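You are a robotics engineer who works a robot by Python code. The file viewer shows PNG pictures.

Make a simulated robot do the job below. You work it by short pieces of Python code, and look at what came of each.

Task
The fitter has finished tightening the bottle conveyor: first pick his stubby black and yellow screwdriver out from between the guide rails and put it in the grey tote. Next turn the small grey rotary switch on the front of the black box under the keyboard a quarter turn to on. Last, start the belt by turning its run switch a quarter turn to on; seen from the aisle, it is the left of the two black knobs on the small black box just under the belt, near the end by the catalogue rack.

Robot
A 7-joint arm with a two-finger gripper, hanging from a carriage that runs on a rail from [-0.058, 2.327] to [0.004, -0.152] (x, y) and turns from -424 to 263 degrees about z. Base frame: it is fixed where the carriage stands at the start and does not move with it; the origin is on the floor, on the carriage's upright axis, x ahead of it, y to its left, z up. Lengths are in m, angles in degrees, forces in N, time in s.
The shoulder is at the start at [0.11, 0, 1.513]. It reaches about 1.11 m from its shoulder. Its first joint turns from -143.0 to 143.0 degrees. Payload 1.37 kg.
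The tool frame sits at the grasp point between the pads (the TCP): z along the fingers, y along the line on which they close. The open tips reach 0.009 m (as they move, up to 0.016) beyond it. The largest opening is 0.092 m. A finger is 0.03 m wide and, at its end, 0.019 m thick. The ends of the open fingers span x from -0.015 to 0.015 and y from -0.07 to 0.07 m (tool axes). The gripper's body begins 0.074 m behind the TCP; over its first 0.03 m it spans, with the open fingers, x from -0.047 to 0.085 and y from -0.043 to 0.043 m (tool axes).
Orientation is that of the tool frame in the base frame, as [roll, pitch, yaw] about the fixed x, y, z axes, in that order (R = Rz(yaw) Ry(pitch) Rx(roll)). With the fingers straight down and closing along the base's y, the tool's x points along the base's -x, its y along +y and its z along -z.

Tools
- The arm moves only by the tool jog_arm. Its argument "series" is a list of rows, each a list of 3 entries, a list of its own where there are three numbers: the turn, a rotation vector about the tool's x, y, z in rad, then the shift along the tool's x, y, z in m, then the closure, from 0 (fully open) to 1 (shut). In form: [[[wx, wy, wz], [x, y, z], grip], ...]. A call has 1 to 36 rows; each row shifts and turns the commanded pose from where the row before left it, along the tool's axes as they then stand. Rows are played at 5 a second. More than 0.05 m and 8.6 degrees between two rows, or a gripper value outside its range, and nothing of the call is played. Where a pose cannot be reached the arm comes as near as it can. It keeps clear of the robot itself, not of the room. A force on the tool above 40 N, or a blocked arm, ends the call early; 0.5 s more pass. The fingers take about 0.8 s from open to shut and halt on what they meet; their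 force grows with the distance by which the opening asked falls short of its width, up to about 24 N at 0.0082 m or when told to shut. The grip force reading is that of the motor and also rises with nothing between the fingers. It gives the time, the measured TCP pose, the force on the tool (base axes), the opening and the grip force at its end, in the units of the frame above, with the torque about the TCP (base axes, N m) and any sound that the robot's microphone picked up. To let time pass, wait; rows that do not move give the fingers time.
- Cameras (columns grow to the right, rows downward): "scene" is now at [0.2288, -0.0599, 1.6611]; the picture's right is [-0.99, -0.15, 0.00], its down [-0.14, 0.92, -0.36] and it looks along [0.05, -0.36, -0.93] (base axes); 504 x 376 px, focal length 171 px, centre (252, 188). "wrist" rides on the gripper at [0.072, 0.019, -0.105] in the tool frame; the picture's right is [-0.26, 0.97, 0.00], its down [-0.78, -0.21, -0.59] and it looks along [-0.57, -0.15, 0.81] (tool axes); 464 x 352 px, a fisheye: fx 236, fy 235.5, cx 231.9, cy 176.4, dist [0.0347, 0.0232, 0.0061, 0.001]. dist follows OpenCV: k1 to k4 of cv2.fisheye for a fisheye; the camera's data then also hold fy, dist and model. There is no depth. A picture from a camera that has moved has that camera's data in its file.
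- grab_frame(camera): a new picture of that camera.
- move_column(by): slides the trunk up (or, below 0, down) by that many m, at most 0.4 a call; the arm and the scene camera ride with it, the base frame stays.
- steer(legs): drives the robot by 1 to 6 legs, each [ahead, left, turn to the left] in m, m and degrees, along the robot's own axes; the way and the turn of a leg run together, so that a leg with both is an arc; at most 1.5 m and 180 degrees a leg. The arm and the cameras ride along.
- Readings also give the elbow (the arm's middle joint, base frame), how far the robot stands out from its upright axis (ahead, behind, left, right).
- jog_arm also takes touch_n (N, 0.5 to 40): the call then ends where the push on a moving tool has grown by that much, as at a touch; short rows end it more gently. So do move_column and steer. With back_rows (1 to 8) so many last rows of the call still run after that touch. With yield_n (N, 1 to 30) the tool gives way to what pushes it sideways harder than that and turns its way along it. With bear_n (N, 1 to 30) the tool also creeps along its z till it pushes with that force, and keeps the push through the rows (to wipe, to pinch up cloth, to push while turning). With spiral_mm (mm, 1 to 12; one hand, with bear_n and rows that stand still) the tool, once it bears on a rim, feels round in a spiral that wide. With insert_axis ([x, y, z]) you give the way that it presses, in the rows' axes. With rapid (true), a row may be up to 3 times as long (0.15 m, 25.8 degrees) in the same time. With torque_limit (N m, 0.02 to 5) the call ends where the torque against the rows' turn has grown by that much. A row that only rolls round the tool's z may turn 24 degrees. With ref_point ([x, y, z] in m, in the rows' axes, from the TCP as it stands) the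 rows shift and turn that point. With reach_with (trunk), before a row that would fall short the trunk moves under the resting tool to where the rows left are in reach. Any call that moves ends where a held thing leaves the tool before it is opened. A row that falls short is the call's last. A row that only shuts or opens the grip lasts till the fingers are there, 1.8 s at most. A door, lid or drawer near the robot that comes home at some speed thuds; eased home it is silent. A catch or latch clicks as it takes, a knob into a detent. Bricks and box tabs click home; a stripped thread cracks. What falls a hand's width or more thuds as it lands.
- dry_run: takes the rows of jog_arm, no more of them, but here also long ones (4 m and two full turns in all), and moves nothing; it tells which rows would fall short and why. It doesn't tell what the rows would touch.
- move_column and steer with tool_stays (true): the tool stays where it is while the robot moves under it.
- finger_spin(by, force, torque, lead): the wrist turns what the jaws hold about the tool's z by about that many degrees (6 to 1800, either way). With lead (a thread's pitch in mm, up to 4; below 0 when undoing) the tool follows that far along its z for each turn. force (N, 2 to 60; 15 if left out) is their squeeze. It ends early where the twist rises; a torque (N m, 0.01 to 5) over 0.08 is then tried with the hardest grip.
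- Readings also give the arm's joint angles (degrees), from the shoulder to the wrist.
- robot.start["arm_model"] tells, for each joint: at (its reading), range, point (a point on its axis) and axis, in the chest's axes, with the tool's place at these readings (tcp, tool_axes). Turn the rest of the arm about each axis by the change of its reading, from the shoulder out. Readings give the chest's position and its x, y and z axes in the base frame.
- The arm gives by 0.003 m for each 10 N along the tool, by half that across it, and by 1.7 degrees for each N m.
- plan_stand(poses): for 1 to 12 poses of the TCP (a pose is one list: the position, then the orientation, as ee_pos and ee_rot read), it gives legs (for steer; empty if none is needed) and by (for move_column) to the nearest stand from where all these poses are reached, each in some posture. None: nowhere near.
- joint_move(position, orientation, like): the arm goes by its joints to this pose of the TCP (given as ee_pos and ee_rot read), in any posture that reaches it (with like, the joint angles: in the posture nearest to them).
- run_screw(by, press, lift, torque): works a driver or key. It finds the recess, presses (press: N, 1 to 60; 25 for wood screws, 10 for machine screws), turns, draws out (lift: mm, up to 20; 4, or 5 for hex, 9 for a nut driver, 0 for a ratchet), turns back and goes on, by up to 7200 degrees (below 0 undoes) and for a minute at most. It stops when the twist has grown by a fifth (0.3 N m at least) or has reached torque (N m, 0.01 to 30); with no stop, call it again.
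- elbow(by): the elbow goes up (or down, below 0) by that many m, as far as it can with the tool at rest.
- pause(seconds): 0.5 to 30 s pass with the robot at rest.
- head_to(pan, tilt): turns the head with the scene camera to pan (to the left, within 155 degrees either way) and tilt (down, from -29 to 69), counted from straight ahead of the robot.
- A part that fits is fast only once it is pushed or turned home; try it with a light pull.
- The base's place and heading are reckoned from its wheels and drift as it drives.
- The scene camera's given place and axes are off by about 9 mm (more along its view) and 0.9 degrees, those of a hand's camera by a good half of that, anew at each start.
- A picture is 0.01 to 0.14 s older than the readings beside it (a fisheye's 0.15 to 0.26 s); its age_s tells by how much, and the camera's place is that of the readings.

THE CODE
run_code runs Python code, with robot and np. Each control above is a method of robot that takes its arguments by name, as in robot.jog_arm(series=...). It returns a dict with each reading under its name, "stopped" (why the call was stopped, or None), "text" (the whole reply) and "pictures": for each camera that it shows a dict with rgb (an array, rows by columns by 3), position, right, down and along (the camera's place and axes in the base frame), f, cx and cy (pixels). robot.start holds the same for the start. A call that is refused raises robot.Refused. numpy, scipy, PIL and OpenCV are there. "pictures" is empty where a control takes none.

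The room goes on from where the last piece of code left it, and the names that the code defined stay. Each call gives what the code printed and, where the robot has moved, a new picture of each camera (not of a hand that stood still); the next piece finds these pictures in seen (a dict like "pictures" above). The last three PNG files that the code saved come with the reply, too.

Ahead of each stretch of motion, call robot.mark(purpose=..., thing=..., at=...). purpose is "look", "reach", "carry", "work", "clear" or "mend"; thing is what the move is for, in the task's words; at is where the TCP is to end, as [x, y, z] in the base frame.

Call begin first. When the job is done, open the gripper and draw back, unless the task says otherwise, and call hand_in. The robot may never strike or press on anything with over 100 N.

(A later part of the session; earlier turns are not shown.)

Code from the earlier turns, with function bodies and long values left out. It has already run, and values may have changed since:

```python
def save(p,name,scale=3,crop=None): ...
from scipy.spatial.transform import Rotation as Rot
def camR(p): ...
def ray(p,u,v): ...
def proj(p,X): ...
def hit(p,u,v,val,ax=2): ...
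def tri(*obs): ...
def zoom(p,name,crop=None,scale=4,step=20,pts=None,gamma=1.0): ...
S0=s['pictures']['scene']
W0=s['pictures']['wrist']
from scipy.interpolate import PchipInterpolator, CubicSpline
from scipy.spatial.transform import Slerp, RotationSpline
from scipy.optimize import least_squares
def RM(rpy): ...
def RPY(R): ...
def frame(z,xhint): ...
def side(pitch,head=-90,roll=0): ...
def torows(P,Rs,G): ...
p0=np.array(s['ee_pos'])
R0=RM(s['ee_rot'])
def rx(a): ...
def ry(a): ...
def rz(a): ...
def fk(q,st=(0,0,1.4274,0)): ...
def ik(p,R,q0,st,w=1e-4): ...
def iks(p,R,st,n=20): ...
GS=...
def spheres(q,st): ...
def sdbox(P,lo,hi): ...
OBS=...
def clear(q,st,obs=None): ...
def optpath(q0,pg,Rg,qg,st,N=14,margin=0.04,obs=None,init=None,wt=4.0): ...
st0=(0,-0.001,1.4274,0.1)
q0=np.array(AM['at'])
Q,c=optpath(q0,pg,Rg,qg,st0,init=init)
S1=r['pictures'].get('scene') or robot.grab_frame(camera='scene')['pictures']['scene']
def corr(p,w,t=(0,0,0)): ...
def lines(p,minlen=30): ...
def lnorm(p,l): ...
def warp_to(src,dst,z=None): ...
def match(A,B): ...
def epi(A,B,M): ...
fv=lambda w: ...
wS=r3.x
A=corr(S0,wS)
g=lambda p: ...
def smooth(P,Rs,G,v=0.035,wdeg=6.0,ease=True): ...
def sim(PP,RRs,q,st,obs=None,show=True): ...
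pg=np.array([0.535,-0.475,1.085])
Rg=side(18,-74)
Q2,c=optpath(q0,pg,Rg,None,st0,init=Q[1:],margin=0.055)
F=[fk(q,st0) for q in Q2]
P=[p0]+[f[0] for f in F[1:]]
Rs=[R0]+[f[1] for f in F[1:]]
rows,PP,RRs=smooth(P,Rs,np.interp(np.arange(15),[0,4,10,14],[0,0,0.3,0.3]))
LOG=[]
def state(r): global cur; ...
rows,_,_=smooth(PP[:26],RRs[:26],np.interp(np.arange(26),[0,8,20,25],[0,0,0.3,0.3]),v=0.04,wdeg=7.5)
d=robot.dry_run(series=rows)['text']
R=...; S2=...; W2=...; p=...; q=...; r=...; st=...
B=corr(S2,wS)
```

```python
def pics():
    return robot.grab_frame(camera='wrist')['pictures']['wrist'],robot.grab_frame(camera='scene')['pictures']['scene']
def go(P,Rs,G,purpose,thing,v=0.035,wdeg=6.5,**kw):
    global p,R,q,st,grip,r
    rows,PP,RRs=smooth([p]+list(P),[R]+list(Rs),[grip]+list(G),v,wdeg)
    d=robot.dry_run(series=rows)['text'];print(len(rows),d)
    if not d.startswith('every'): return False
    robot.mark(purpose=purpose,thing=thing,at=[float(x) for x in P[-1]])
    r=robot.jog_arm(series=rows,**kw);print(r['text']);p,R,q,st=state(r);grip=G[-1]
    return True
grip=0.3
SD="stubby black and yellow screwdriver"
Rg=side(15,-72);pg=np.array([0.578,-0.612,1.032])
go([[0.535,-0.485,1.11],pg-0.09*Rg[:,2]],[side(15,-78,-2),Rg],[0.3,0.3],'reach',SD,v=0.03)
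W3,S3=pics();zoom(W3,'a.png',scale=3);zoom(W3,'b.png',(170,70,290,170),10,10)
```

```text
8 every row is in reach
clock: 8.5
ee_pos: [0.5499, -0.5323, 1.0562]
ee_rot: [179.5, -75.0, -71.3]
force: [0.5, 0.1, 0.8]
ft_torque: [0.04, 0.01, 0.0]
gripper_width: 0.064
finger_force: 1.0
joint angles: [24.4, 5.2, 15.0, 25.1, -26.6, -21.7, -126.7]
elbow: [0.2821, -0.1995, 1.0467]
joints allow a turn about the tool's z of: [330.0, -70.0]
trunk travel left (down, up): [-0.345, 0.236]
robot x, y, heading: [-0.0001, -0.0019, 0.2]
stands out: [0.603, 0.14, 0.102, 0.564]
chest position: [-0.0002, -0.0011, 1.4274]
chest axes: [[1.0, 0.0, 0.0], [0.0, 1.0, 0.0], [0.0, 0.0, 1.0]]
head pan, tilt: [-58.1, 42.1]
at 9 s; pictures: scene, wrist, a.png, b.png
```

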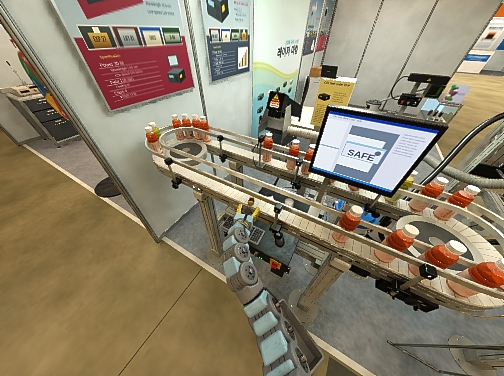

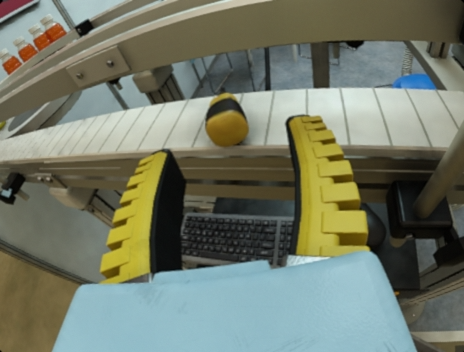

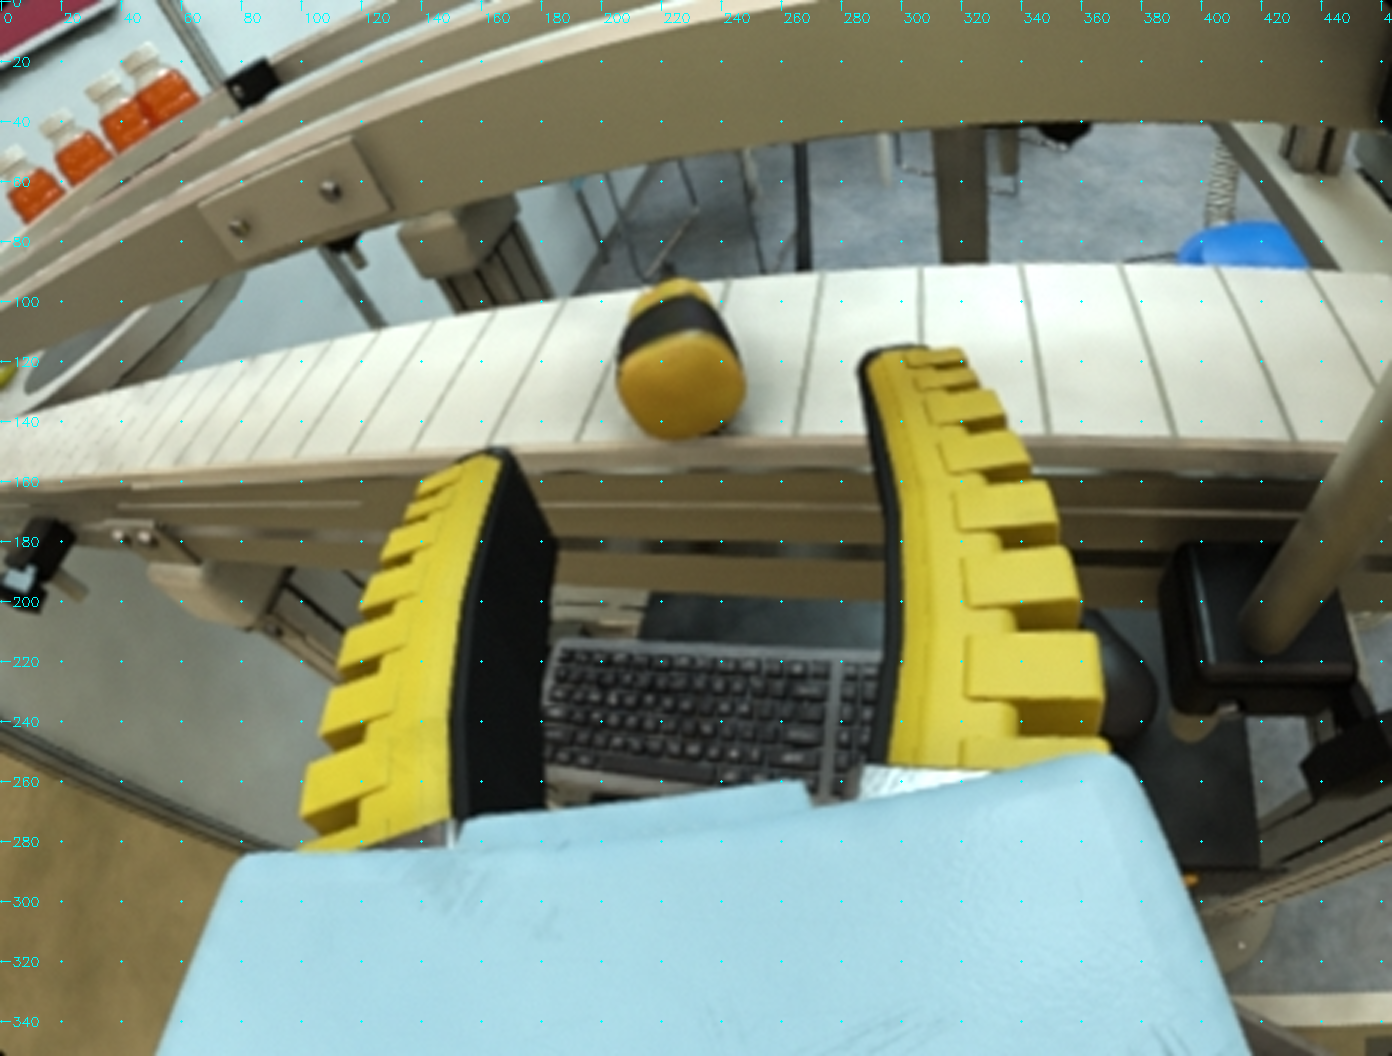

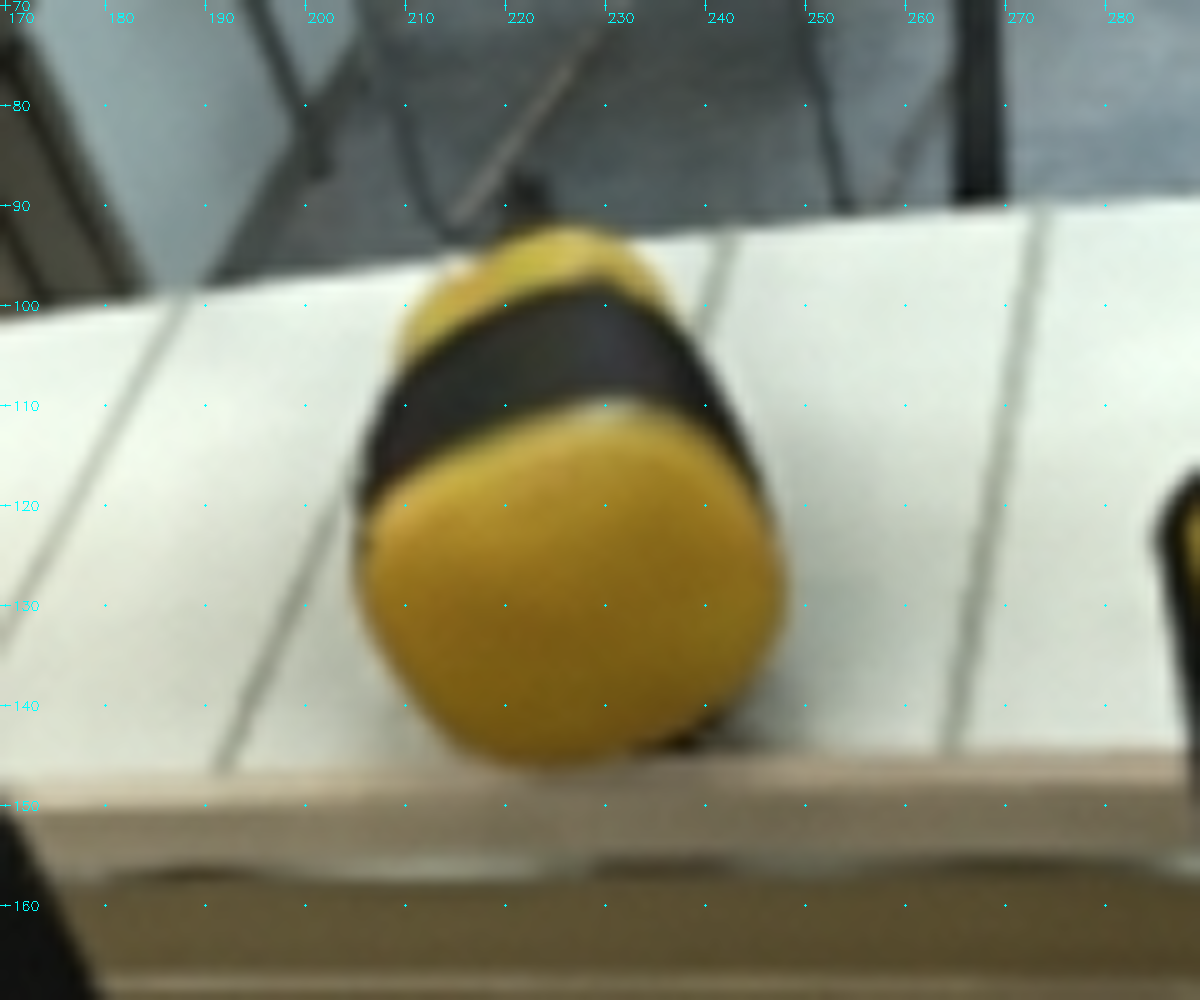

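```python
VIEWS={'S0':S0,'S1':S1,'S2':S2,'W0':W0,'W2':W2,'W3':W3}
PTS={
'slat1':{'W2':(210.5,199.5),'W3':(264.7,144.5)},
'slat3':{'W2':(259,187),'W3':(349,144.5)},
'screw1':{'W2':(90.3,184.7),'W3':(79,75.7),'S0':(164.1,105.0),'S1':(228.5,184.0)},
'screw2':{'W2':(117,177.3),'W3':(110,63),'S0':(172.8,106),'S1':(234,187)},
'kbd':{'W2':(246,233),'S1':(264.5,231),'S0':(220.8,144.7)},
'kbddiv':{'W2':(221.7,241),'W3':(278.5,219),'S1':(255.3,227)},
'butt':{'W2':(187,195),'W3':(226.3,127.5),'S0':(192.3,118.7),'S1':(250,202.6)},
'bolt1':{'W2':(15,266.5),'W3':(39.5,178),'S0':(116.5,121.8),'S1':(194,186.8)},
'bolt2':{'W2':(27.3,264.7),'W3':(48,178.7),'S0':(124.2,122.5),'S1':(198.6,188.8)},
'farbr':{'W2':(219.5,33),'S1':(298.5,163.3),'S0':(229.3,52.3)},
'farbr2':{'W2':(10,111),'W3':(84,27.5),'S1':(220,138),'S0':(112.5,38.7)},
'mon':{'W2':(265,15),'S1':(308.3,171),'S0':(242,59)},
'cap1':{'W0':(205,38),'S2':(458,246.5)},
'cap2':{'W0':(270,236),'S2':(411.5,230)},
'hub':{'W0':(55.5,23),'S2':(434,241)},
'foot':{'W2':(418,220),'S2':(387.5,341),'S0':(332,192.3)},
}
def camfix(k,x=None):
    x=XC if x is None else x
    v=VIEWS[k] if isinstance(k,str) else k
    return corr(v,x[6:9],x[9:12]) if v.get('model')=='fisheye' else corr(v,x[0:3],x[3:6])
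def bundle(show=True):
    global XC,X3
    names=list(PTS);X0=np.array([tri(*[(VIEWS[k],*u) for k,u in PTS[n].items()])[0] for n in names])
    sig=np.r_[[np.radians(.9)]*3,.007,.007,.012,[np.radians(.5)]*3,.004,.004,.006]
    def f(x):
        C={k:camfix(k,x) for k in VIEWS};X=x[12:].reshape(-1,3);o=[x[:12]/sig,fv(x[:3])/0.6]
        for n,Xi in zip(names,X):
            for k,u in PTS[n].items(): o.append((proj(C[k],Xi)-u)/0.7)
        return np.concatenate(o)
    r=least_squares(f,np.r_[wS,np.zeros(9),X0.ravel()],loss='soft_l1',x_scale=0.01)
    XC=r.x[:12];X3=dict(zip(names,r.x[12:].reshape(-1,3)))
    sd=np.sqrt(np.diag(np.linalg.inv(r.jac.T@r.jac)))
    print('scene',np.degrees(XC[:3]),XC[3:6],'wrist',np.degrees(XC[6:9]),XC[9:12],'sd',np.degrees(sd[6:9]),sd[9:12])
    for i,n in enumerate(names):
        if show is True or n in show: print(n,X3[n],sd[12+3*i:15+3*i].round(3),{k:(proj(camfix(k),X3[n])-u).round(1).tolist() for k,u in PTS[n].items()})
bundle()
for n in('slat1','screw2','butt'): print(n,tri((W2,*PTS[n]['W2']),(W3,*PTS[n]['W3'])))
C=camfix('W3');zb=X3['slat1'][2]
print('tip',hit(C,222,88,zb+0.008),'front',hit(C,223,105,zb+0.013),'width',np.linalg.norm(hit(C,205,126,zb+0.016)-hit(C,248.5,128,zb+0.016)))
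print('far edge',hit(C,273,90,zb))
yr=X3['screw2'][1]-0.005
print('rail low',hit(C,230,51,yr,1),'top',hit(C,225,10,yr,1))
# finger tips as modelled
tp=[p+R@np.array([a,b,0.012]) for a in(-.015,.015) for b in(-.032,.032)]
zoom(W3,'a.png',(130,80,340,220),6,10,pts=proj(C,tp))
```

```text
scene [-0.7381  1.0206 -0.491 ] [ 0.0019  0.0027 -0.0212] wrist [-0.7501 -0.318   0.1066] [-0.0002  0.0016 -0.006 ] sd [0.3103 0.3443 0.2289] [0.0023 0.0026 0.0031]
slat1 [ 0.5471 -0.5854  1.0201] [0.003 0.006 0.007] {'W2': [0.3, -0.5], 'W3': [-0.2, 0.2]}
slat3 [ 0.4807 -0.5809  1.0267] [0.002 0.006 0.008] {'W2': [-0.4, 0.0], 'W3': [0.2, 0.0]}
screw1 [ 0.6674 -0.5694  1.1192] [0.003 0.002 0.003] {'W2': [-0.6, 0.6], 'W3': [0.3, -0.4], 'S0': [-0.2, 0.3], 'S1': [4.6, 2.8]}
screw2 [ 0.6309 -0.5697  1.1197] [0.003 0.002 0.003] {'W2': [-0.1, -0.4], 'W3': [-0.1, 0.1], 'S0': [-0.5, 0.2], 'S1': [5.0, 2.4]}
kbd [ 0.5107 -0.6728  0.7132] [0.004 0.01  0.017] {'W2': [0.1, -0.3], 'S1': [-0.1, -0.0], 'S0': [-0.4, 1.1]}
kbddiv [ 0.5776 -0.6669  0.7135] [0.006 0.013 0.026] {'W2': [0.1, -0.5], 'W3': [-0.3, 0.3], 'S1': [0.2, 0.1]}
butt [ 0.5754 -0.587   1.0387] [0.003 0.004 0.005] {'W2': [-0.1, 0.3], 'W3': [0.1, -0.1], 'S0': [-0.0, 0.1], 'S1': [0.1, -0.1]}
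bolt1 [ 0.9862 -0.5659  0.9668] [0.006 0.003 0.005] {'W2': [0.0, -0.0], 'W3': [-0.0, 0.1], 'S0': [0.3, -0.1], 'S1': [-0.4, -0.2]}
bolt2 [ 0.9437 -0.5654  0.9686] [0.006 0.003 0.005] {'W2': [-0.2, -0.1], 'W3': [0.0, 0.1], 'S0': [0.4, 0.1], 'S1': [-0.2, 0.1]}
farbr [ 0.4606 -0.9443  1.1247] [0.004 0.009 0.006] {'W2': [0.1, 0.1], 'S1': [-0.6, -0.1], 'S0': [0.1, -0.3]}
farbr2 [ 1.0575 -0.9443  1.1232] [0.008 0.007 0.005] {'W2': [0.2, 0.8], 'W3': [-0.2, -0.2], 'S1': [0.1, -0.1], 'S0': [0.2, -0.5]}
mon [ 0.3804 -0.8445  1.171 ] [0.004 0.008 0.005] {'W2': [0.6, 0.5], 'S1': [-0.8, -1.2], 'S0': [-0.2, -1.7]}
cap1 [-0.1668 -0.6478  1.2134] [0.003 0.003 0.005] {'W0': [0.0, -0.0], 'S2': [-0.1, -0.2]}
cap2 [-0.0439 -0.6446  1.212 ] [0.004 0.002 0.003] {'W0': [0.0, -0.1], 'S2': [0.0, -0.4]}
hub [-0.2633 -0.8663  0.9926] [0.005 0.01  0.012] {'W0': [-0.1, 0.2], 'S2': [0.1, 2.3]}
foot [-0.5396 -0.7427  0.0326] [0.018 0.014 0.033] {'W2': [0.0, -0.1], 'S2': [-0.3, -0.1], 'S0': [0.5, 0.3]}
slat1 (array([ 0.5444, -0.5862,  1.0259]), [0.0016, 0.0016])
screw2 (array([ 0.6272, -0.5728,  1.1191]), [0.0014, 0.0014])
butt (array([ 0.5714, -0.5881,  1.0434]), [0.0022, 0.0022])
tip [ 0.6049 -0.6649  1.0281] front [ 0.591  -0.6257  1.0331] width 0.04000825333994274
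far edge [ 0.5499 -0.6657  1.0201]
rail low [ 0.5499 -0.5747  1.1071] top [ 0.5461 -0.5747  1.1302]
at 9 s; pictures: a.png
```

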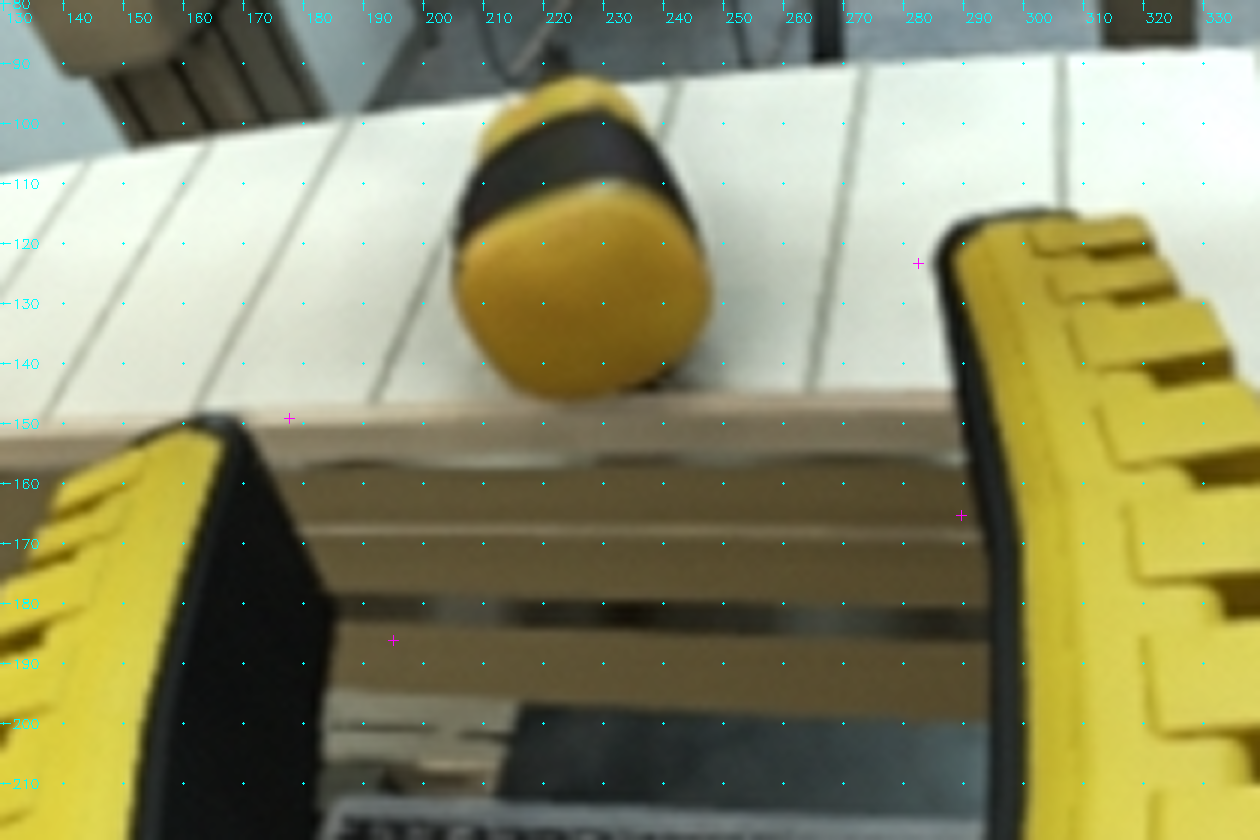

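```python
del PTS['screw1']['S1'],PTS['screw2']['S1']
Rg=side(6,-70);pg=np.array([0.581,-0.603,1.042])
go([pg-0.035*Rg[:,2]+[0,0,0.001],pg],[side(7,-70),Rg],[0.3,0.3],'reach',SD,v=0.014)
W4,S4=pics();zoom(W4,'a.png',scale=3);zoom(S4,'b.png',(205,165,295,245),12,10)
```

```text
8 every row is in reach
clock: 10.6
ee_pos: [0.5806, -0.6025, 1.042]
ee_rot: [-177.8, -84.1, -72.4]
force: [0.3, -0.2, -0.7]
ft_torque: [-0.04, -0.03, -0.01]
gripper_width: 0.064
finger_force: 2.0
joint angles: [21.8, 8.6, 15.3, 17.3, -43.9, -13.4, -109.0]
elbow: [0.3191, -0.2319, 1.0439]
joints allow a turn about the tool's z of: [290.0, -90.0]
trunk travel left (down, up): [-0.345, 0.236]
robot x, y, heading: [-0.0001, -0.0019, 0.2]
stands out: [0.633, 0.14, 0.101, 0.633]
chest position: [-0.0002, -0.001, 1.4273]
chest axes: [[1.0, 0.0, 0.0], [0.0, 1.0, 0.0001], [0.0, -0.0001, 1.0]]
head pan, tilt: [-58.1, 42.1]
at 11 s; pictures: scene, wrist, a.png, b.png
```

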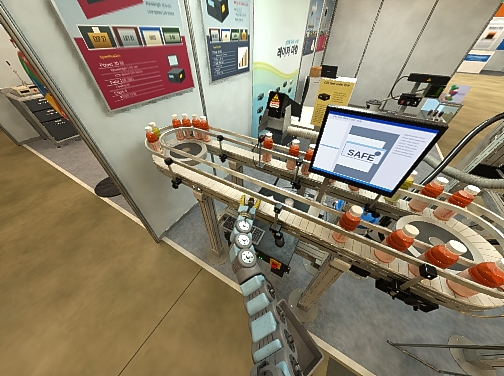

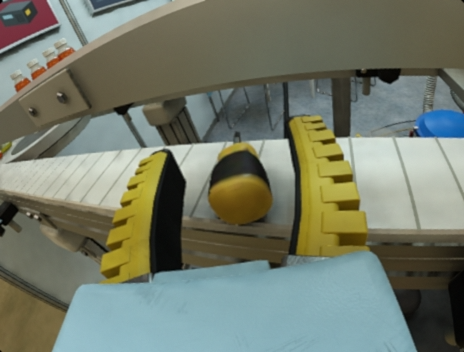

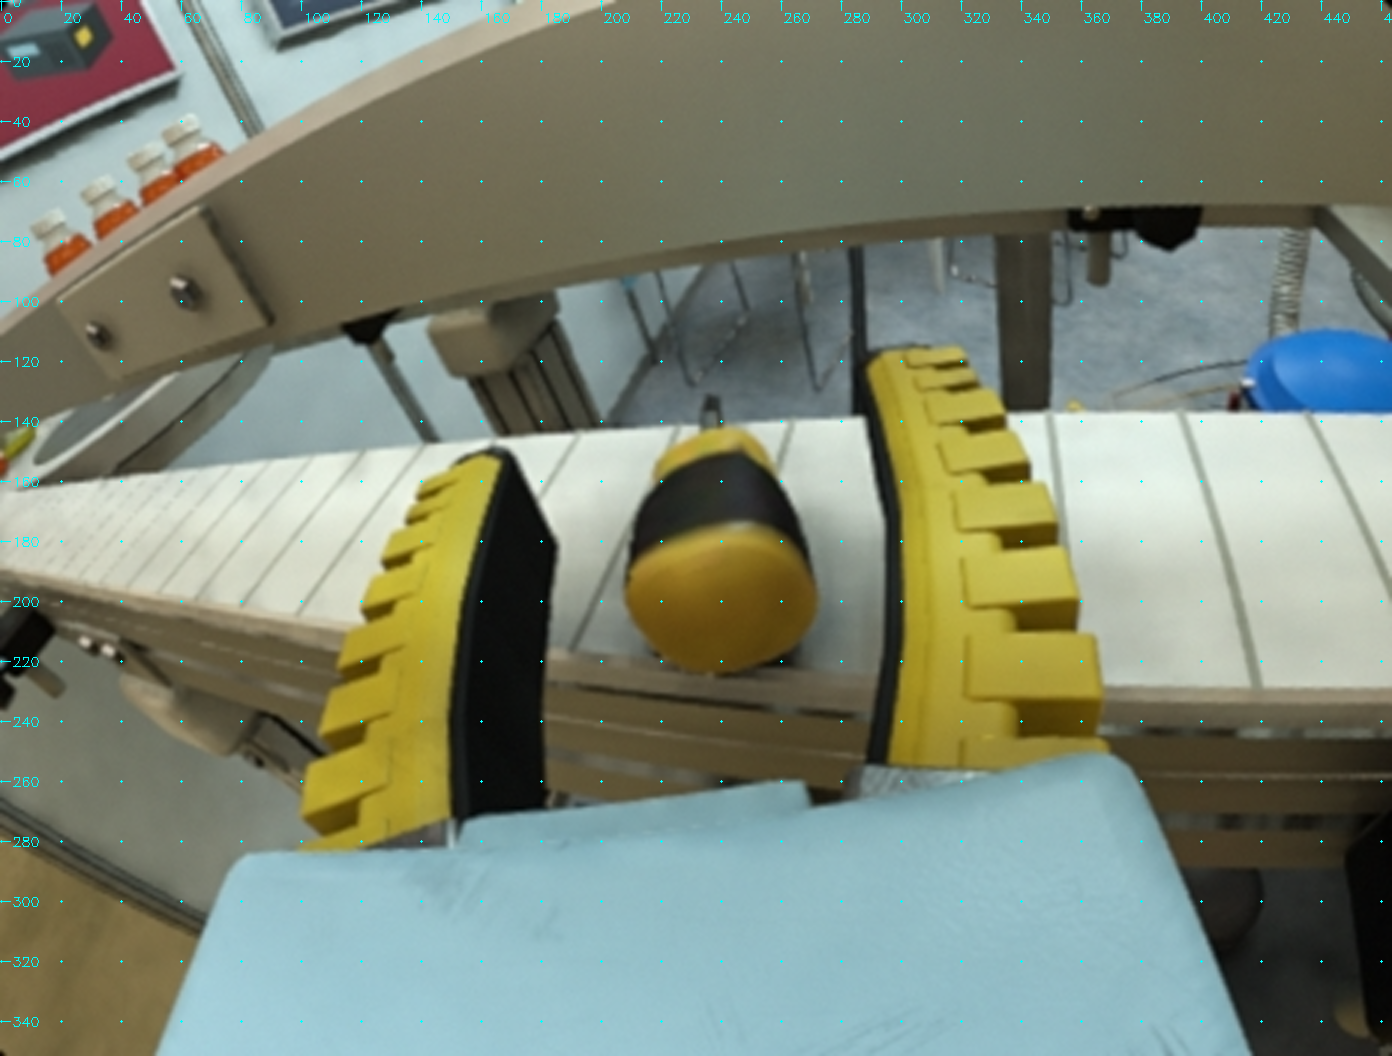

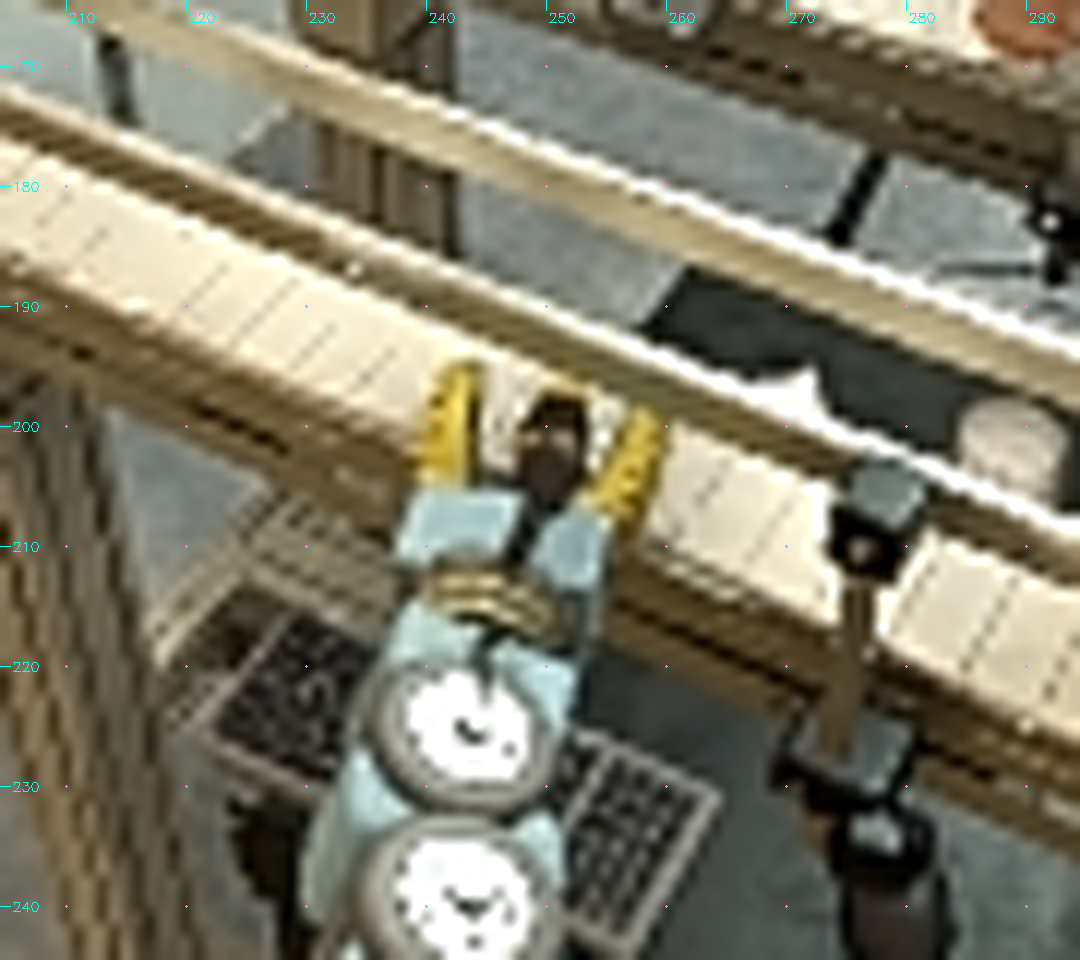

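```python
robot.mark(purpose='reach',thing=SD,at=p.tolist())
r=robot.jog_arm(series=[[[0,0,0],[0,0,0],1.0]]);print(r['text']);p,R,q,st=state(r);grip=1.0
VIEWS['W4']=W4
PTS['screw1']['W4']=(31.7,111.3);PTS['screw2']['W4']=(61,97);PTS['butt']['W4']=(240,199);PTS['bolt1']['W4']=(27.5,214.5);PTS['bolt2']['W4']=(35.5,216.5)
PTS['tote1']={'W0':(326,107),'S0':(238.5,221.5),'S1':(254,326)}
bundle(['tote1','butt','screw2','kbd'])
A=camfix('S0');B=camfix('S2');C=camfix('W0')
for z in (0.1,0.15,0.2): print([hit(B,*u,z) for u in((254,326),(282,299.5),(323.5,356))],hit(C,349,34,z))
zoom(S2,'a.png',(240,280,350,376),10,10);zoom(S1,'b.png',(240,280,350,376),10,10)
for y in (-0.53,-0.56,-0.59): print('switch',hit(A,219.5,169.5,y,1),'knobs',hit(B,392.8,297.5,y,1),hit(B,415,308,y,1))
print('kbd front',hit(B,257,244,0.713),'box corner',hit(B,287.5,265.5,0.695))
```

```text
clock: 11.3
ee_pos: [0.5806, -0.6024, 1.0424]
ee_rot: [-177.5, -84.3, -72.6]
force: [1.1, -0.2, 1.3]
mean force: [0.04, 0.42, 0.34]
ft_torque: [-0.02, 0.03, 0.01]
gripper_width: 0.0269
finger_force: 26.6
joint angles: [21.8, 8.6, 15.3, 17.4, -43.9, -13.4, -109.0]
elbow: [0.3178, -0.2264, 1.0455]
joints allow a turn about the tool's z of: [290.0, -90.0]
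trunk travel left (down, up): [-0.345, 0.236]
robot x, y, heading: [-0.0001, -0.0019, 0.2]
stands out: [0.617, 0.14, 0.101, 0.629]
chest position: [-0.0002, -0.0011, 1.4274]
chest axes: [[1.0, 0.0, 0.0], [0.0, 1.0, 0.0], [0.0, 0.0, 1.0]]
head pan, tilt: [-58.1, 42.1]
scene [-0.7621  1.0948 -0.3856] [-0.      0.0045 -0.0135] wrist [-1.2238 -0.4464  0.0001] [0.0028 0.0014 0.0007] sd [0.203  0.2717 0.1903] [0.0024 0.0023 0.0021]
screw2 [ 0.6289 -0.5714  1.113 ] [0.002 0.002 0.003] {'W2': [-0.1, 0.2], 'W3': [0.1, 1.1], 'S0': [-0.0, 0.0], 'W4': [-0.0, -0.6]}
kbd [ 0.5099 -0.667   0.718 ] [0.003 0.01  0.018] {'W2': [0.1, -0.4], 'S1': [-0.1, 0.2], 'S0': [-0.7, 0.9]}
butt [ 0.5728 -0.5858  1.0363] [0.003 0.003 0.004] {'W2': [-0.4, 0.2], 'W3': [0.2, -0.2], 'S0': [0.1, -0.3], 'S1': [0.6, 0.3], 'W4': [-0.0, 0.1]}
tote1 [ 0.3446 -0.2787  0.1907] [0.006 0.004 0.014] {'W0': [0.1, -0.1], 'S0': [0.4, 0.3], 'S1': [-0.2, -0.5]}
[array([ 0.347 , -0.2899,  0.1   ]), array([ 0.2401, -0.5539,  0.1   ]), array([-0.1333, -0.3982,  0.1   ])] [ 0.0087 -0.0828  0.1   ]
[array([ 0.3444, -0.283 ,  0.15  ]), array([ 0.2408, -0.5387,  0.15  ]), array([-0.1209, -0.3879,  0.15  ])] [ 0.0014 -0.1056  0.15  ]
[array([ 0.3417, -0.276 ,  0.2   ]), array([ 0.2415, -0.5236,  0.2   ]), array([-0.1086, -0.3776,  0.2   ])] [-0.0058 -0.1285  0.2   ]
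switch [ 0.4957 -0.53    0.6454] knobs [-0.1136 -0.53    0.9475] [-0.1816 -0.53    0.954 ]
switch [ 0.5125 -0.56    0.5811] knobs [-0.138  -0.56    0.8984] [-0.2104 -0.56    0.9053]
switch [ 0.5293 -0.59    0.5168] knobs [-0.1624 -0.59    0.8493] [-0.2392 -0.59    0.8567]
kbd front [ 0.507  -0.5633  0.713 ] box corner [ 0.2915 -0.5485  0.695 ]
at 11 s; pictures: scene, wrist, a.png, b.png
```

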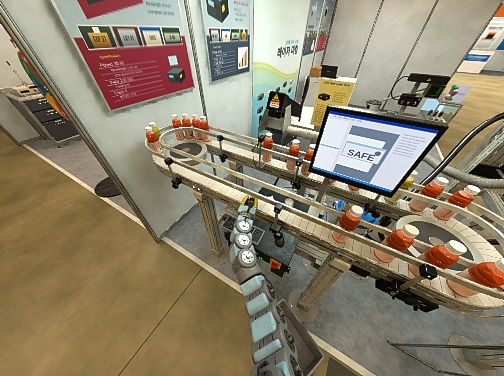

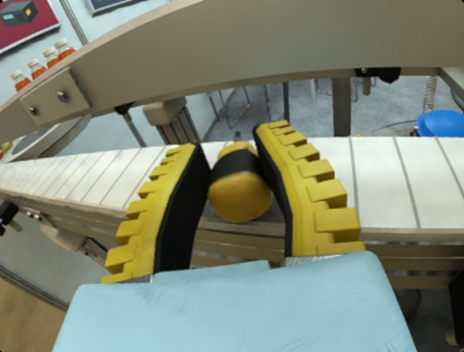

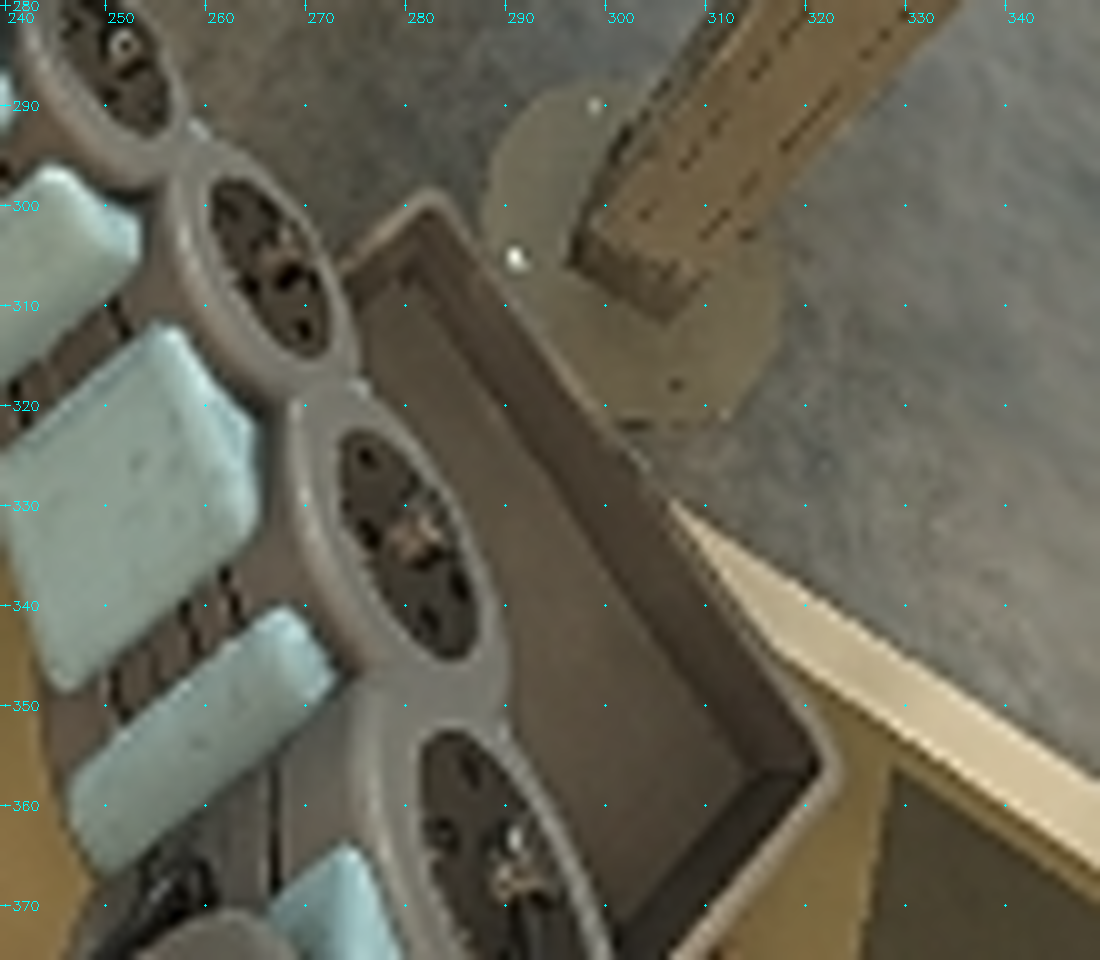

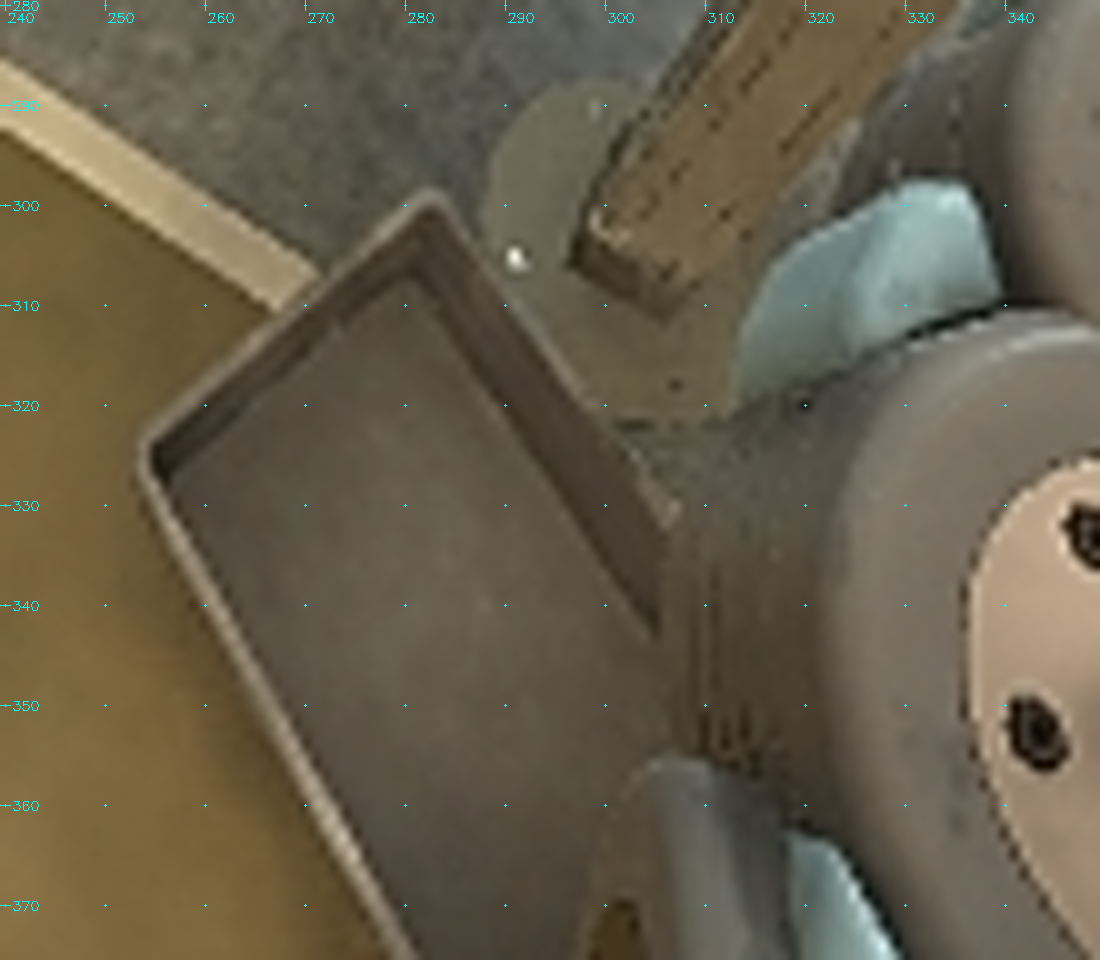

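```python
OBS={'monitor':([0.0,-0.88,1.16],[0.40,-0.80,1.6]),'conv':([-0.45,-1.0,0.93],[1.3,-0.57,1.13]),'br':([0.37,-0.6,0.92],[0.44,-0.52,1.145]),'br0':([-0.19,-0.6,0.93],[-0.10,-0.535,1.14]),
 'box':([0.26,-1.0,0.55],[0.8,-0.545,0.72]),'leg':([0.02,-0.7,0],[0.12,-0.58,0.95])}
C3=camfix('W3');C4=camfix('W4')
tip=tri((C3,222,86.5),(C4,236.7,131.5));print('tip',tip,R.T@(tip[0]-p))
for zz in (1.03,1.035): print(R.T@(hit(C4,236.7,132,zz)-p))
stT=(0.004,-0.15,1.0824,0.2)
for qq in ([45,1.5,3.2,0.8,-45,-1,-110],[50,1.5,3,1.2,-45,-1,-110],[40,1.2,3.5,1,-45,-1,-110]):
    f=fk(np.array(qq),stT);print(f[0],f[1][:,2],f[1][:,0])
for roll in (-90,0,90):
    print('switch',roll);print(np.round(iks([0.5,-0.54,0.62],side(0,-88.5,roll),stT,12)))
for roll in (-90,0,90,180):
    print('run',roll);print(np.round(iks([-0.145,-0.57,0.885],side(0,-88.5,roll),(0.004,-0.15,1.48,0.2),12)))
```

```text
tip (array([ 0.591 , -0.64  ,  1.0399]), [0.0002, 0.0002]) [0.0014 0.003  0.039 ]
[-0.007   0.0012  0.0552]
[-0.0028  0.0022  0.0467]
[ 0.1135 -0.287   0.0695] [-0.036  -0.173  -0.9843] [ 0.3425 -0.9274  0.1504]
[ 0.1162 -0.2952  0.0709] [-0.0277 -0.1859 -0.9822] [ 0.2601 -0.9501  0.1725]
[ 0.115  -0.2883  0.07  ] [-0.0287 -0.1823 -0.9828] [ 0.4241 -0.8926  0.1532]
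switch -90
[[-110.    3.   31.  -16.    1.  -16. -151.]
 [ -87.   10.   36.  -14.  139.   16.   48.]
 [ -22.   -2.   24.   21.  142.   35.   11.]
 [ -18.   -1.   22.   21.  -44.  -34. -172.]
 [  49.    0.  -22.   19.   38.   17.   13.]
 [  82.   -6.  -34.   15.  -20.   15.   39.]]
switch 0
[[ -42.   -7.   36.   20.   -0.  -39.  -62.]
 [ -37.   -6.   33.   20.  -11.  -38.  -67.]
 [   5.    2.    6.   21.  102.   27.   89.]
 [  32.    2.  -12.   20.   65.   20.   92.]
 [  33.    2.  -13.   20. -117.  -20.  -87.]
 [  40.    1.  -17.   20. -128.  -18.  -83.]
 [  62.   -1.  -28.   17. -164.  -16.  -68.]
 [  68.   -3.  -30.   16.    5.   16.  117.]
 [  85.   -7.  -34.   14.  -24.   15.  131.]
 [  93.  -10.  -36.   14.  139.  -16.  -42.]]
switch 90
[[ -87.   10.   36.  -14.  -41.  -16.   48.]
 [ -31.   -4.   30.   21.  -21.  -37.   18.]
 [ -29.   -4.   29.   21.  -25.  -37.   16.]
 [  34.    2.  -13.   20. -118.  -20.    3.]
 [  81.   -6.  -34.   15.  -18.   15. -142.]
 [  84.   -7.  -34.   14.  156.  -15.   41.]]
run -90
[[ -89.  -18.  -26.   18.  133.   39.  103.]
 [ -25.  -22.   -1.   20.  -70.  -32. -103.]
 [  -1.    2.    9.  -17.   73.   28.  154.]
 [  14.  -19.   16.   17.  104.   25.   79.]
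 [  18.    4.   16.  -17.   50.   32.  150.]
 [  31.  -16.   20.   15.   92.   21.   85.]
 [  84.   -5.   21.   13.   19.   16.  120.]
 [ 100.   -3.   18.   14.   -5.   16.  130.]
 [ 112.   -2.   15.   14.  -22.   17.  137.]
 [ 127.   -1.   11.   15.  136.  -18.  -35.]]
run 0
[[-141.   -7.  -22.   17. -156.   36. -129.]
 [-141.   -7.  -22.   17. -156.   36. -129.]
 [-107.    7.  -22.  -13.   36.  -17.   22.]
 [ -89.    4.  -20.  -13.    9.  -16.   34.]
 [ -20.  -22.    1.   20.  110.   31.  167.]
 [  -7.  -21.    8.   19.  110.   29.  167.]
 [  18.    4.   16.  -17. -130.  -32.   60.]
 [  40.  -14.   22.   14.  -97.  -20.   -1.]
 [  62.  -10.   23.   13.   53.   17. -166.]
 [  96.   -4.   19.   13.    2.   16. -143.]
 [ 100.   -3.   19.   14.   -4.   16. -141.]
 [ 125.   -1.   11.   15.  139.  -18.   54.]]
run 90
[[-141.   -7.  -22.   17. -156.   36.  -39.]
 [-114.    9.  -23.  -13. -133.   17.  -73.]
 [ -35.    0.   -4.  -16.  112.   21.  -28.]
 [  -8.    1.    7.  -17. -100.  -26.  155.]
 [   4.    2.   11.  -17.   67.   29.  -27.]
 [  18.    4.   16.  -17.   50.   32.  -30.]
 [  34.  -16.   21.   15.  -90.  -21.   86.]
 [  79.   -6.   22.   13.   27.   16.  -64.]
 [  84.   -5.   21.   13.   19.   16.  -61.]
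 [ 116.   -1.   14.   15.  151.  -17.  139.]
 [ 121.   -1.   13.   15.  -36.   18.  -38.]]
run 180
[[-137.   -8.  -23.   17. -162.   37.   49.]
 [ -86.  -18.  -26.   19.  -51.  -39. -169.]
 [ -15.  -22.    4.   19.  -69.  -30.  167.]
 [  13.  -19.   15.   17.  -75.  -25.  169.]
 [  16.  -19.   17.   17.  -77.  -25.  170.]
 [  54.  -11.   23.   13.   64.   18.    8.]
 [  81.   -6.   22.   13.   23.   16.   28.]
 [ 138.   -0.    7.   16.  121.  -20. -120.]]
at 11 s; pictures: none, as the robot has not moved
```

```python
GS0=GS.copy();GS=np.r_[GS0,[[0,0,0.035,0.02]]];GS[:4,1]*=0.6
p1=p+[0,0,0.012]-0.008*R[:,2];p2=p+[0,0,0.012]-0.06*R[:,2];p3=p+[0,0,0.002]-0.115*R[:,2]
q3,e=ik(p3,R,q,st,1e-3);print(q3,e)
qT=np.array([45,1.2,3.6,0.8,-45,-1,-110]);pT,RT,_=fk(qT,st);print(fk(qT,stT)[0])
Qc,c=optpath(q3,pT,RT,qT,st,N=10,margin=0.05)
F=[fk(x,st) for x in Qc]
Pc=[p1,p2,p3]+[f[0] for f in F[1:]];Rc=[R,R,R]+[f[1] for f in F[1:]]
rows,PP,RRs=smooth([p]+Pc,[R]+Rc,[1]*(len(Pc)+1),0.042,7)
print(len(rows),robot.dry_run(series=rows)['text']);sim(PP,RRs,q,st)
```

```text
[  22.8664    2.7371   13.1092   25.8294  -41.9897  -19.5576 -117.4492] 6.157282928641566e-06
[ 0.0952 -0.2841  0.0696]
28 every row is in reach
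[ 0.581 -0.602  1.042] [  22.    9.   15.   17.  -44.  -13. -109.] 0.0 conv -0.085
[ 0.578 -0.596  1.055] [  22.    8.   16.   19.  -40.  -14. -112.] 0.0 conv -0.078
[ 0.57  -0.572  1.059] [  22.    7.   16.   21.  -38.  -16. -114.] 0.0 conv -0.055
[ 0.555 -0.531  1.06 ] [  22.    4.   15.   24.  -39.  -18. -115.] 0.0 conv -0.014
[ 0.542 -0.495  1.056] [  22.    3.   14.   26.  -41.  -20. -116.] 0.0 conv 0.022
[ 0.53 -0.49  1.03] [  22.    2.   14.   26.  -40.  -20. -115.] 0.0 conv 0.027
[ 0.519 -0.487  0.984] [  22.    1.   14.   25.  -41.  -19. -113.] 0.0 conv 0.03
[ 0.507 -0.483  0.944] [  22.    1.   13.   24.  -40.  -19. -112.] 0.0 br 0.026
[ 0.494 -0.477  0.907] [  22.    0.   13.   24.  -39.  -18. -111.] 0.0 br 0.024
[ 0.48  -0.47   0.871] [  22.   -0.   12.   23.  -39.  -18. -109.] 0.0 br 0.045
[ 0.465 -0.461  0.835] [  21.   -1.   12.   22.  -38.  -17. -108.] 0.0 br 0.075
[ 0.449 -0.452  0.8  ] [  21.   -1.   11.   21.  -38.  -16. -108.] 0.0 box 0.07
[ 0.432 -0.442  0.765] [  21.   -1.   11.   21.  -37.  -16. -107.] 0.0 box 0.06
[ 0.415 -0.43   0.732] [  21.   -2.   11.   20.  -36.  -15. -106.] 0.0 box 0.067
[ 0.397 -0.417  0.699] [  21.   -2.   10.   19.  -34.  -14. -106.] 0.0 box 0.081
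[ 0.378 -0.403  0.667] [  21.   -2.   10.   18.  -33.  -14. -106.] 0.0 box 0.096
[ 0.358 -0.388  0.636] [  21.   -2.   10.   17.  -32.  -13. -106.] 0.0 box 0.113
[ 0.337 -0.372  0.607] [  21.   -2.    9.   16.  -30.  -12. -106.] 0.0 box 0.131
[ 0.316 -0.354  0.578] [  20.   -2.    9.   15.  -29.  -11. -106.] 0.0 box 0.15
[ 0.293 -0.335  0.552] [  20.   -2.    8.   13.  -27.  -10. -106.] 0.0 box 0.169
[ 0.27  -0.314  0.527] [  20.   -2.    8.   12.  -26.   -9. -107.] 0.0 box 0.182
[ 0.247 -0.293  0.504] [  19.   -2.    8.   11.  -24.   -8. -108.] 0.0 box 0.197
[ 0.222 -0.269  0.483] [  19.   -2.    7.    9.  -22.   -7. -108.] 0.0 box 0.215
[ 0.197 -0.245  0.464] [  19.   -2.    7.    8.  -20.   -6. -110.] 0.0 box 0.236
[ 0.171 -0.22   0.448] [  18.   -1.    6.    7.  -18.   -5. -111.] 0.0 box 0.26
[ 0.145 -0.193  0.434] [  18.   -1.    6.    5.  -15.   -4. -113.] 0.0 box 0.286
[ 0.119 -0.165  0.424] [  17.   -1.    5.    4.  -12.   -3. -115.] 0.0 box 0.314
[ 0.101 -0.145  0.418] [  17.   -1.    5.    2.  -10.   -3. -117.] 0.0 box 0.334
[ 0.091 -0.135  0.416] [  17.   -0.    5.    2.   -8.   -2. -118.] 0.0 box 0.345
at 11 s; pictures: scene, wrist
```

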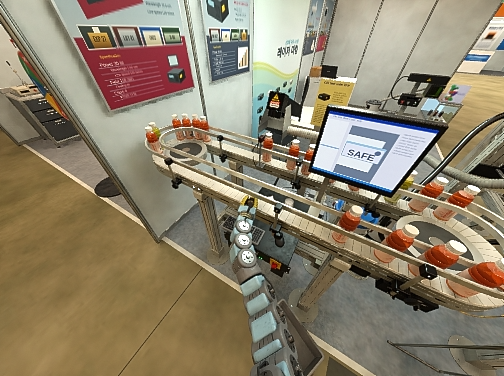

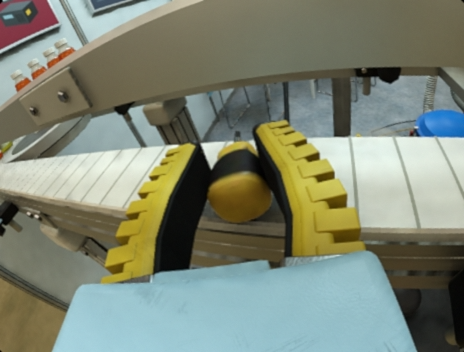

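```python
p3=p+[0,0,0.0]-0.13*R[:,2]
q3,e=ik(p3,R,q,st,1e-3)
Qc,c=optpath(q3,pT,RT,qT,st,N=10,margin=0.06)
F=[fk(x,st) for x in Qc]
Pc=[p1,p2,p3]+[f[0] for f in F[1:]];Rc=[R,R,R]+[f[1] for f in F[1:]]
go(Pc,Rc,[1]*len(Pc),'carry',SD,v=0.04,wdeg=7)
W5,S5=pics();zoom(W5,'a.png',scale=3)
```

```text
29 every row is in reach
clock: 17.7
ee_pos: [0.0916, -0.1305, 0.4169]
ee_rot: [173.4, -8.0, -69.9]
force: [0.2, 0.1, -1.1]
ft_torque: [-0.02, -0.02, 0.0]
gripper_width: 0.0264
finger_force: 26.7
joint angles: [18.8, -0.5, 4.5, 2.1, -11.9, -2.3, -116.5]
elbow: [0.0944, -0.0468, 0.8861]
joints allow a turn about the tool's z of: [360.0, -180.0]
trunk travel left (down, up): [-0.345, 0.236]
robot x, y, heading: [-0.0001, -0.0019, 0.2]
stands out: [0.349, 0.14, 0.1, 0.207]
chest position: [-0.0001, -0.0011, 1.4274]
chest axes: [[1.0, 0.0, 0.0001], [0.0, 1.0, 0.0], [-0.0001, 0.0, 1.0]]
head pan, tilt: [-58.1, 42.1]
at 18 s; pictures: scene, wrist, a.png
```

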